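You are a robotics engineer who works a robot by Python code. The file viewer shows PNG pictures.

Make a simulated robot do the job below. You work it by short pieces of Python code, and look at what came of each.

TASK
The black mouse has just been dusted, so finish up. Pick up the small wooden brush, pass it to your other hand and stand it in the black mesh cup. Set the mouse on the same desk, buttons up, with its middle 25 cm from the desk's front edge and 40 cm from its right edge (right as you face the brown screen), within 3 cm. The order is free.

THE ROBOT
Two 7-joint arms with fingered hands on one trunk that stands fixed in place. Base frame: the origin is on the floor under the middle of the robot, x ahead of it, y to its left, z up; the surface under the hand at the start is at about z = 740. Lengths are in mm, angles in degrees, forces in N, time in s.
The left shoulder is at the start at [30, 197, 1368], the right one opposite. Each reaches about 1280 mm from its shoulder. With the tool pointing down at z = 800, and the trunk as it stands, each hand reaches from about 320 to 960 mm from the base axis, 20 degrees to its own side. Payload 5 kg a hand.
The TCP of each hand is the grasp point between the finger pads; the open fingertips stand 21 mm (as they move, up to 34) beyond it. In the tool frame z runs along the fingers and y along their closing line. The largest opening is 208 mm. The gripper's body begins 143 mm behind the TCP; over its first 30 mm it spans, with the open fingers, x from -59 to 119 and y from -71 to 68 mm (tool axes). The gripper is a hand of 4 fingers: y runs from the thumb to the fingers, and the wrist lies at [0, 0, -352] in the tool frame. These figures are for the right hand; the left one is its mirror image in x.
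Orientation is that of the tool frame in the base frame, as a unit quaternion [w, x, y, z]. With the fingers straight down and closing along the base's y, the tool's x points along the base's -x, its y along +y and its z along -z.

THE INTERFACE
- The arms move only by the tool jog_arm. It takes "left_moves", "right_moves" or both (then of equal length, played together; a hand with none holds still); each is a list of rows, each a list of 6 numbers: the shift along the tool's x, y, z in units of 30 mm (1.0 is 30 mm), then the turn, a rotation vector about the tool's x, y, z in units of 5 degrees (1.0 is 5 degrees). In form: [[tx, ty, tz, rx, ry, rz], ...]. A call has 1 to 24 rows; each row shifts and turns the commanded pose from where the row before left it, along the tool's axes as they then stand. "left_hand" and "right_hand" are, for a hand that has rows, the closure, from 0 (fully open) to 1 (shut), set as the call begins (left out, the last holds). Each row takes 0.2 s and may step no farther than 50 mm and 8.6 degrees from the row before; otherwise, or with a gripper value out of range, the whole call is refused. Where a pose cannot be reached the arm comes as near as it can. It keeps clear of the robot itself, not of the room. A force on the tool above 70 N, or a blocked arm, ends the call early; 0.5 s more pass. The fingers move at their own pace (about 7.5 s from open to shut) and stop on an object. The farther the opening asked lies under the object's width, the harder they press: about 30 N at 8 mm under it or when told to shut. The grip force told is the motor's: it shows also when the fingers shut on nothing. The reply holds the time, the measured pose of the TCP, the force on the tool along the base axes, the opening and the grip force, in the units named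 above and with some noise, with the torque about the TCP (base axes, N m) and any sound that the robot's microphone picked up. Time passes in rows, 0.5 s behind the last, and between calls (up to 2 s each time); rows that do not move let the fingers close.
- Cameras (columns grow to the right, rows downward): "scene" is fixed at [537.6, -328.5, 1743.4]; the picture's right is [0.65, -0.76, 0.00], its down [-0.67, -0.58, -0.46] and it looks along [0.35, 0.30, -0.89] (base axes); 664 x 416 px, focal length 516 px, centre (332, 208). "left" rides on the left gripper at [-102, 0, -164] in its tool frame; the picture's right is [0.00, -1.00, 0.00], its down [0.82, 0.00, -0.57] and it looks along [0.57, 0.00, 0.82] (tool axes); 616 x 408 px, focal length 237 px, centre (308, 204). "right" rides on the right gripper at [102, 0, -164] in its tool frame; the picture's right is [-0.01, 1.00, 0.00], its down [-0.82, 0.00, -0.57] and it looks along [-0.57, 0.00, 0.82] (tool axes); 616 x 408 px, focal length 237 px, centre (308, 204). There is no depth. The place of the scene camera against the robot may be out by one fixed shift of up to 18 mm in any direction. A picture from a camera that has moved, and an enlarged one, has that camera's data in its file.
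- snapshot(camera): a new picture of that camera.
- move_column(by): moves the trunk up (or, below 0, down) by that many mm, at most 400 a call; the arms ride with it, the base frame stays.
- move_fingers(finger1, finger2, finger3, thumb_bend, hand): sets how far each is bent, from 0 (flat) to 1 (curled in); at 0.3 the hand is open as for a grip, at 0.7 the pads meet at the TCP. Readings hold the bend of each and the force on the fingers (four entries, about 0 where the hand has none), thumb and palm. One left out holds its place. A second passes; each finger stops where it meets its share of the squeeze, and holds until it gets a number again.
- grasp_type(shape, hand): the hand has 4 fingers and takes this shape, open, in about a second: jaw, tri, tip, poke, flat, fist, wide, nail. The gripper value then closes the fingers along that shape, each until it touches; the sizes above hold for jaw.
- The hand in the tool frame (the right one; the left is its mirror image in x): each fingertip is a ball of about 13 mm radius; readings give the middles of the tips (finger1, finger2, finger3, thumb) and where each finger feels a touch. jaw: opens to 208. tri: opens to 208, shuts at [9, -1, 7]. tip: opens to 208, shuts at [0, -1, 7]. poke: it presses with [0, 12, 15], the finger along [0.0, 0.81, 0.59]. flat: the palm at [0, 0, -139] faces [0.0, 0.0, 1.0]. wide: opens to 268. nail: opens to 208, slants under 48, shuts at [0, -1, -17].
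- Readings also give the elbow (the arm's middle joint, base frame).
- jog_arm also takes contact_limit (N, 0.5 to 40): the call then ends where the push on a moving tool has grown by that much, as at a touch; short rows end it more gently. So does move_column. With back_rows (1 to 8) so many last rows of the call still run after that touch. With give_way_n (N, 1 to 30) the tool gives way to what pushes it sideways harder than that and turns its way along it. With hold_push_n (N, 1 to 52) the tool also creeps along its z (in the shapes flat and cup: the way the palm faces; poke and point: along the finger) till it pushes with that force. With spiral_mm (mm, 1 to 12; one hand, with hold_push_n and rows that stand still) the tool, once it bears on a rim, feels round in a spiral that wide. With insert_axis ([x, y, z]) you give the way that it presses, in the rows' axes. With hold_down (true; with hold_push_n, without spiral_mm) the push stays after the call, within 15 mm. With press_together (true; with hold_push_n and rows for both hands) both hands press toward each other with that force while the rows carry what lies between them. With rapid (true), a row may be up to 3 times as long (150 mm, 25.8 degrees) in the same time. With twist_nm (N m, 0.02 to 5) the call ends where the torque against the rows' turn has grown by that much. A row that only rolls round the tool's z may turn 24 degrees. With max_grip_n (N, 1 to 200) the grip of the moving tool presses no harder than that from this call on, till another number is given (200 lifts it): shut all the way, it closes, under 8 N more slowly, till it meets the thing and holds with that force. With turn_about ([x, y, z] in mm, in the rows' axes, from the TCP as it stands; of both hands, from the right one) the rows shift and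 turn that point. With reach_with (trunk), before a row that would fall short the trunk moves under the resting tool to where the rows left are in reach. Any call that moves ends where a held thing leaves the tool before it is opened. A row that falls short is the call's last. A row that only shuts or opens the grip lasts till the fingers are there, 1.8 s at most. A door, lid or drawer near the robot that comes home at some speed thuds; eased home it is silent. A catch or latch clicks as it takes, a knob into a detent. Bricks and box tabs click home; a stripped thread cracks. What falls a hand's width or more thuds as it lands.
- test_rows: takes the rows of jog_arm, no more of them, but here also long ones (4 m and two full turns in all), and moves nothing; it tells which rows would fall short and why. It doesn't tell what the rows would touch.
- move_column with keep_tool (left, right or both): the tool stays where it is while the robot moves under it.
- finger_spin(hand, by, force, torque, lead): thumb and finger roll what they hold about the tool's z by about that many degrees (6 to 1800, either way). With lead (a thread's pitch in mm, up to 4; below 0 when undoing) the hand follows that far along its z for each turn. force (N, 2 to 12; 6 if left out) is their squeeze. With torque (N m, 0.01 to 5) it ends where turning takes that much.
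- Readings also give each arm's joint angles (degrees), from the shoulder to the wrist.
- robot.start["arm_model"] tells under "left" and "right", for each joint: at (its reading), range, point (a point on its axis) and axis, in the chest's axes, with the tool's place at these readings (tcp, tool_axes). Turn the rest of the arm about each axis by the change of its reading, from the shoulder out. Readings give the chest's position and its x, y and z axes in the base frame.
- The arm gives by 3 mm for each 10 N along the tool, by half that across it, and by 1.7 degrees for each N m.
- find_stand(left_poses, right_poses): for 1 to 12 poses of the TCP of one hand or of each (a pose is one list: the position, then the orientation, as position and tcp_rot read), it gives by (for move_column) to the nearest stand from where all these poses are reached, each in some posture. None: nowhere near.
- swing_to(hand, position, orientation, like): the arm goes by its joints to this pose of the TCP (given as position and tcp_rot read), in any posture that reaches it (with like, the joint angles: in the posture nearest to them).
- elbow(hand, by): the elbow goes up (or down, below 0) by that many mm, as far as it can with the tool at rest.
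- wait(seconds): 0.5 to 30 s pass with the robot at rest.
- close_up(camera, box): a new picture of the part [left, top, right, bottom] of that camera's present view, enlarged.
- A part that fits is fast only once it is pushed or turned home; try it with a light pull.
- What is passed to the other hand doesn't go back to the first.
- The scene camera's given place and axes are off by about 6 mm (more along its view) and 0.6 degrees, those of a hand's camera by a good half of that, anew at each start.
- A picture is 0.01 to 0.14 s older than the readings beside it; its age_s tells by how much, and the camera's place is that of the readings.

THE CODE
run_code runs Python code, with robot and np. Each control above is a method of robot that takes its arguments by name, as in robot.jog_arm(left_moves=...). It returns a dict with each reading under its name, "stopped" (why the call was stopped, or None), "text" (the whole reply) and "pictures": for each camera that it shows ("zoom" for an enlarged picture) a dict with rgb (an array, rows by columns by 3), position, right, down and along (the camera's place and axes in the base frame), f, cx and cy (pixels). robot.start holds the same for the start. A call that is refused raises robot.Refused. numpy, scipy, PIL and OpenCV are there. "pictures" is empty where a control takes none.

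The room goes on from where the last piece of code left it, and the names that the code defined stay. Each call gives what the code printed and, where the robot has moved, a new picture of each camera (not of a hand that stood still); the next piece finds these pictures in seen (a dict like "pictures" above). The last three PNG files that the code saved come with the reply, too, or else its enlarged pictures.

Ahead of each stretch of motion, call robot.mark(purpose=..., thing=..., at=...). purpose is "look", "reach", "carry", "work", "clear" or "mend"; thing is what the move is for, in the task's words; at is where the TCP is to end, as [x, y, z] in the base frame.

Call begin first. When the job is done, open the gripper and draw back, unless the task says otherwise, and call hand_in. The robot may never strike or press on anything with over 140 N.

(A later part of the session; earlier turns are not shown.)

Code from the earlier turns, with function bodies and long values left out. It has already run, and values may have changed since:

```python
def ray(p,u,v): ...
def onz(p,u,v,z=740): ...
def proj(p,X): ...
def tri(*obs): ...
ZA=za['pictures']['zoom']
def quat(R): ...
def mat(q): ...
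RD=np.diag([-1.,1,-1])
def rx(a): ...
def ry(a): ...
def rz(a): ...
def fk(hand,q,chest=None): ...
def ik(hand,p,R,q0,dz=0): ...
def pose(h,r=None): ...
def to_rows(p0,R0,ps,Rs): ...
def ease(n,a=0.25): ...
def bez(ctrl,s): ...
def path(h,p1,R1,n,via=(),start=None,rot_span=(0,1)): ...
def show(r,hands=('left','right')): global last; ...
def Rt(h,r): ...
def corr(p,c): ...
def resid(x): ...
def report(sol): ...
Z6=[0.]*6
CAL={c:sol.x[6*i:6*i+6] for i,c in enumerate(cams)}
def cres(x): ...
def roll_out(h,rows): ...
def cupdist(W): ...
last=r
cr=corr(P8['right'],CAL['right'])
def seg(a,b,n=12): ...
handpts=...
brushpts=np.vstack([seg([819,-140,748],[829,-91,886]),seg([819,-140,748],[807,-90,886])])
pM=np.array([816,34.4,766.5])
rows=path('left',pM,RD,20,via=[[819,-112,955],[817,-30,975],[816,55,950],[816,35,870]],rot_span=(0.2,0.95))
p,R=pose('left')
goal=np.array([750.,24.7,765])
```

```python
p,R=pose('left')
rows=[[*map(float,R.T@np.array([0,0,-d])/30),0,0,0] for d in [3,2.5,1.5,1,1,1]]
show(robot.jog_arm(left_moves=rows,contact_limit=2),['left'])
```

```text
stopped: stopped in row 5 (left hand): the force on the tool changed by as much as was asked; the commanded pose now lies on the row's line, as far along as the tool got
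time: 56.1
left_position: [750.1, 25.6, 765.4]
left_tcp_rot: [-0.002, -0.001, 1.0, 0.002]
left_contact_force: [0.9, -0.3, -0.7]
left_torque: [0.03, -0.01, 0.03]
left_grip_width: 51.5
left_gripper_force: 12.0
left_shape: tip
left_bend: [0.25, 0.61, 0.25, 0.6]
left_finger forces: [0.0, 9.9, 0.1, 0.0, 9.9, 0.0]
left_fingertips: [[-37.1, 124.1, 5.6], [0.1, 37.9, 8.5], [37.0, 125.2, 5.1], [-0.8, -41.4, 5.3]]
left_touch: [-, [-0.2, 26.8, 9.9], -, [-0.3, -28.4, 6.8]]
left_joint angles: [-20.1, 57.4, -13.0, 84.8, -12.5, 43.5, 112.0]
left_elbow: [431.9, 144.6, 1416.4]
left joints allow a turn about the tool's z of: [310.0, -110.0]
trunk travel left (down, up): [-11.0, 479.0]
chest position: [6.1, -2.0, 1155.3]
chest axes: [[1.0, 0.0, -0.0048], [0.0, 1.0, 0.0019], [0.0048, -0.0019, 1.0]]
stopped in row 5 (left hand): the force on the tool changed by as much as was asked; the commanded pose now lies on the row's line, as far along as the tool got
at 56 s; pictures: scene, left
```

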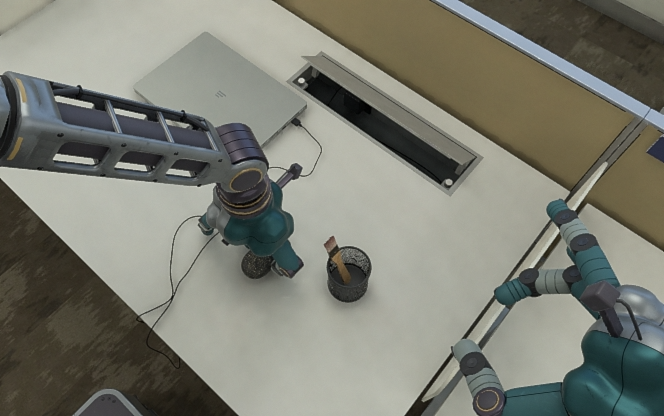

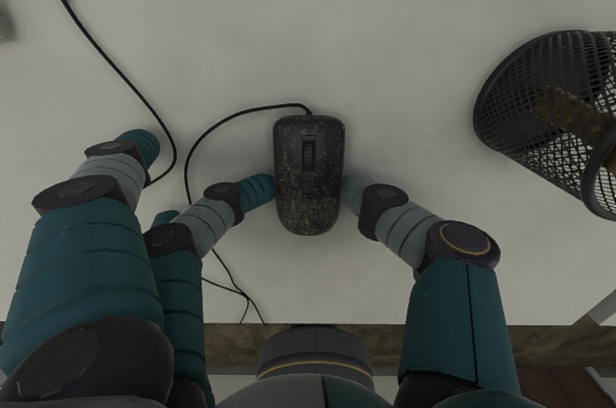

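```python
p,R=pose('left'); up=np.array([740,130,980.])
rows=[Z6]*6+path('left',up,R,12,via=[p+[0,0,150]])
t=robot.test_rows(left_moves=rows)['text'];print(t); assert t.startswith('every row')
robot.mark(purpose='clear',thing='black mouse',at=up.tolist())
show(robot.jog_arm(left_moves=rows,left_hand=0.5))
zs15=robot.close_up(camera='scene',box=[210,195,400,315])['pictures']['zoom']
zl15=robot.close_up(camera='left',box=[300,30,560,202])['pictures']['zoom']
zr15=robot.close_up(camera='right',box=[235,50,395,156])['pictures']['zoom']
```

```text
left max step 27.8 0.0
every row is in reach
left fingertips at the last pose, as now bent (base frame): [[778.0, 254.0, 973.0], [741.0, 167.0, 971.0], [704.0, 255.0, 974.0], [740.0, 89.0, 974.0]]
stopped: None
time: 61.5
left_position: [741.1, 130.2, 977.0]
left_tcp_rot: [-0.002, -0.001, 1.0, 0.0]
left_contact_force: [0.4, 0.8, -0.4]
left_torque: [0.01, 0.04, -0.03]
left_grip_width: 102.8
left_gripper_force: 0.0
left_shape: tip
left_bend: [0.0, 0.5, 0.0, 0.5]
left_finger forces: [0.0, 0.1, 0.1, 0.0, 0.0, 0.0]
left_fingertips: [[-36.9, 164.8, -19.0], [0.8, 64.0, 8.0], [37.1, 163.5, -20.7], [-0.7, -66.8, 5.3]]
left_joint angles: [-19.0, 38.2, -13.9, 86.2, -12.9, 59.8, 104.6]
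left_elbow: [342.7, 225.4, 1519.9]
right_position: [789.0, -369.9, 1110.2]
right_tcp_rot: [-0.271, 0.653, 0.654, 0.27]
right_contact_force: [0.1, -0.3, 0.1]
right_torque: [0.01, 0.01, 0.0]
right_grip_width: 62.6
right_gripper_force: 0.0
right_shape: nail
right_bend: [0.0, 0.6, 0.0, 0.5]
right_finger forces: [0.0, 0.0, 0.1, 0.0, 0.1, 0.0]
right_fingertips: [[37.0, 164.0, -19.8], [0.1, 44.5, -1.5], [-37.3, 164.1, -20.0], [-0.4, -46.1, -4.2]]
right_joint angles: [28.8, 47.4, 14.6, 43.1, 13.2, 98.1, -17.4]
right_elbow: [367.3, -463.0, 1375.5]
left joints allow a turn about the tool's z of: [310.0, -120.0]
trunk travel left (down, up): [-11.0, 479.0]
chest position: [6.0, -2.7, 1156.8]
chest axes: [[1.0, 0.0, -0.0046], [0.0, 1.0, 0.0014], [0.0046, -0.0014, 1.0]]
at 61 s; pictures: scene, left, 116_zoom.png, 117_zoom.png, 118_zoom.png
```

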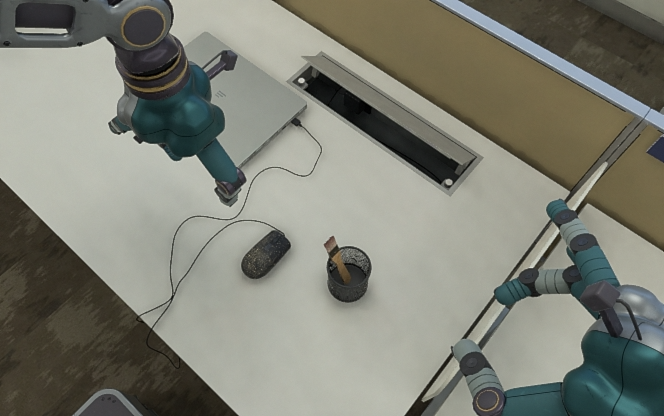

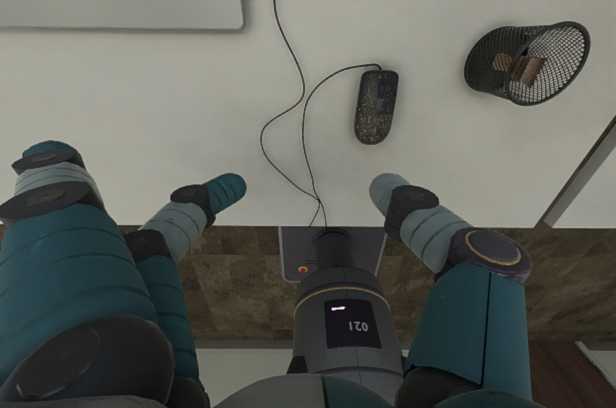

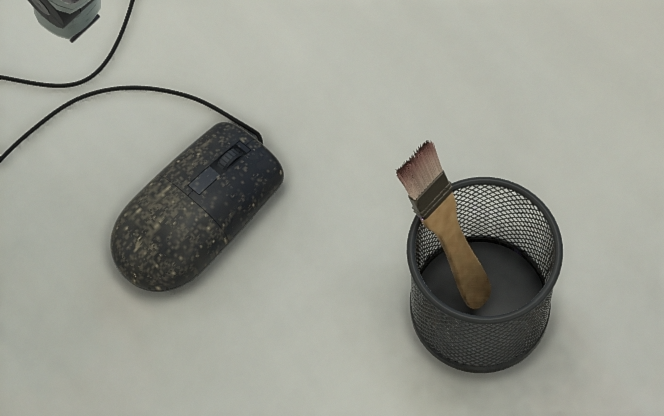

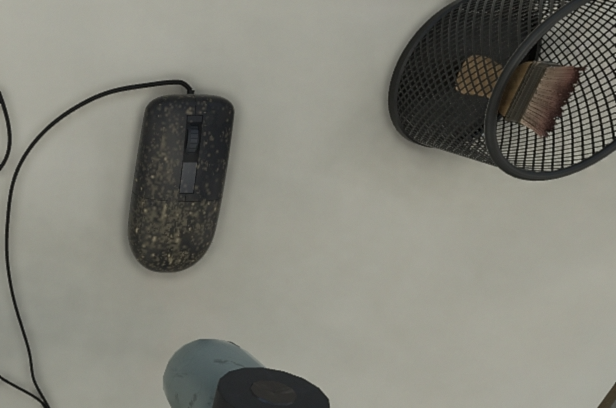

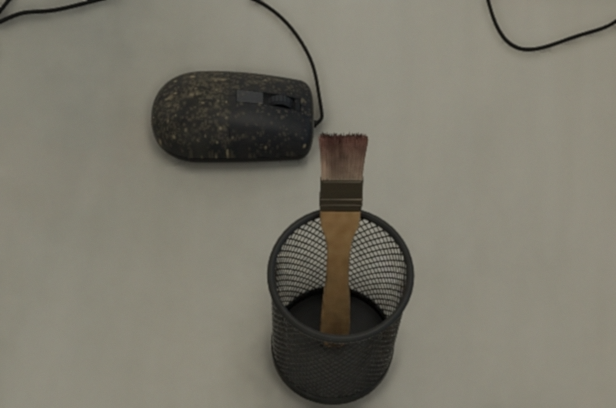

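```python
cL=corr(seen['left'],CAL['left']); cS=corr(seen['scene'],CAL['scene'])
a_=corr(zl15,CAL['left']); m=(onz(a_,190,96,752)+onz(a_,166,271,752))/2; c=onz(cL,533,228); e=onz(cL,615,116)
print('left cam',m,c,e,'front',round(m[0]-onz(cL,350,227)[0]),'right',round(m[1]-e[1]))
a_=corr(zs15,CAL['scene']); m=(onz(a_,258,143,752)+onz(a_,128,280,752))/2
print('scene cam',m,'front',round(m[0]-onz(cS,238,415)[0]),'right',round(m[1]-onz(corr(ZA,CAL['scene']),131,415)[1]))
a_=corr(zr15,CAL['right']); m=(onz(a_,152,118,752)+onz(a_,315,121,752))/2
print('right cam',m,'front',round(m[0]-502),'right',round(m[1]-onz(cr,255,234)[1]))
```

```text
left cam [752.5  23.5 752. ] [ 503.1 -372.   740. ] [ 743.4 -374.3  740. ] front 249 right 398
scene cam [751.5  22.5 752. ] front 250 right 398
right cam [750.7  21.9 752. ] front 249 right 399
at 61 s; pictures: none, as the robot has not moved
```

Request:
hand_in()

```text
Handed in.
```

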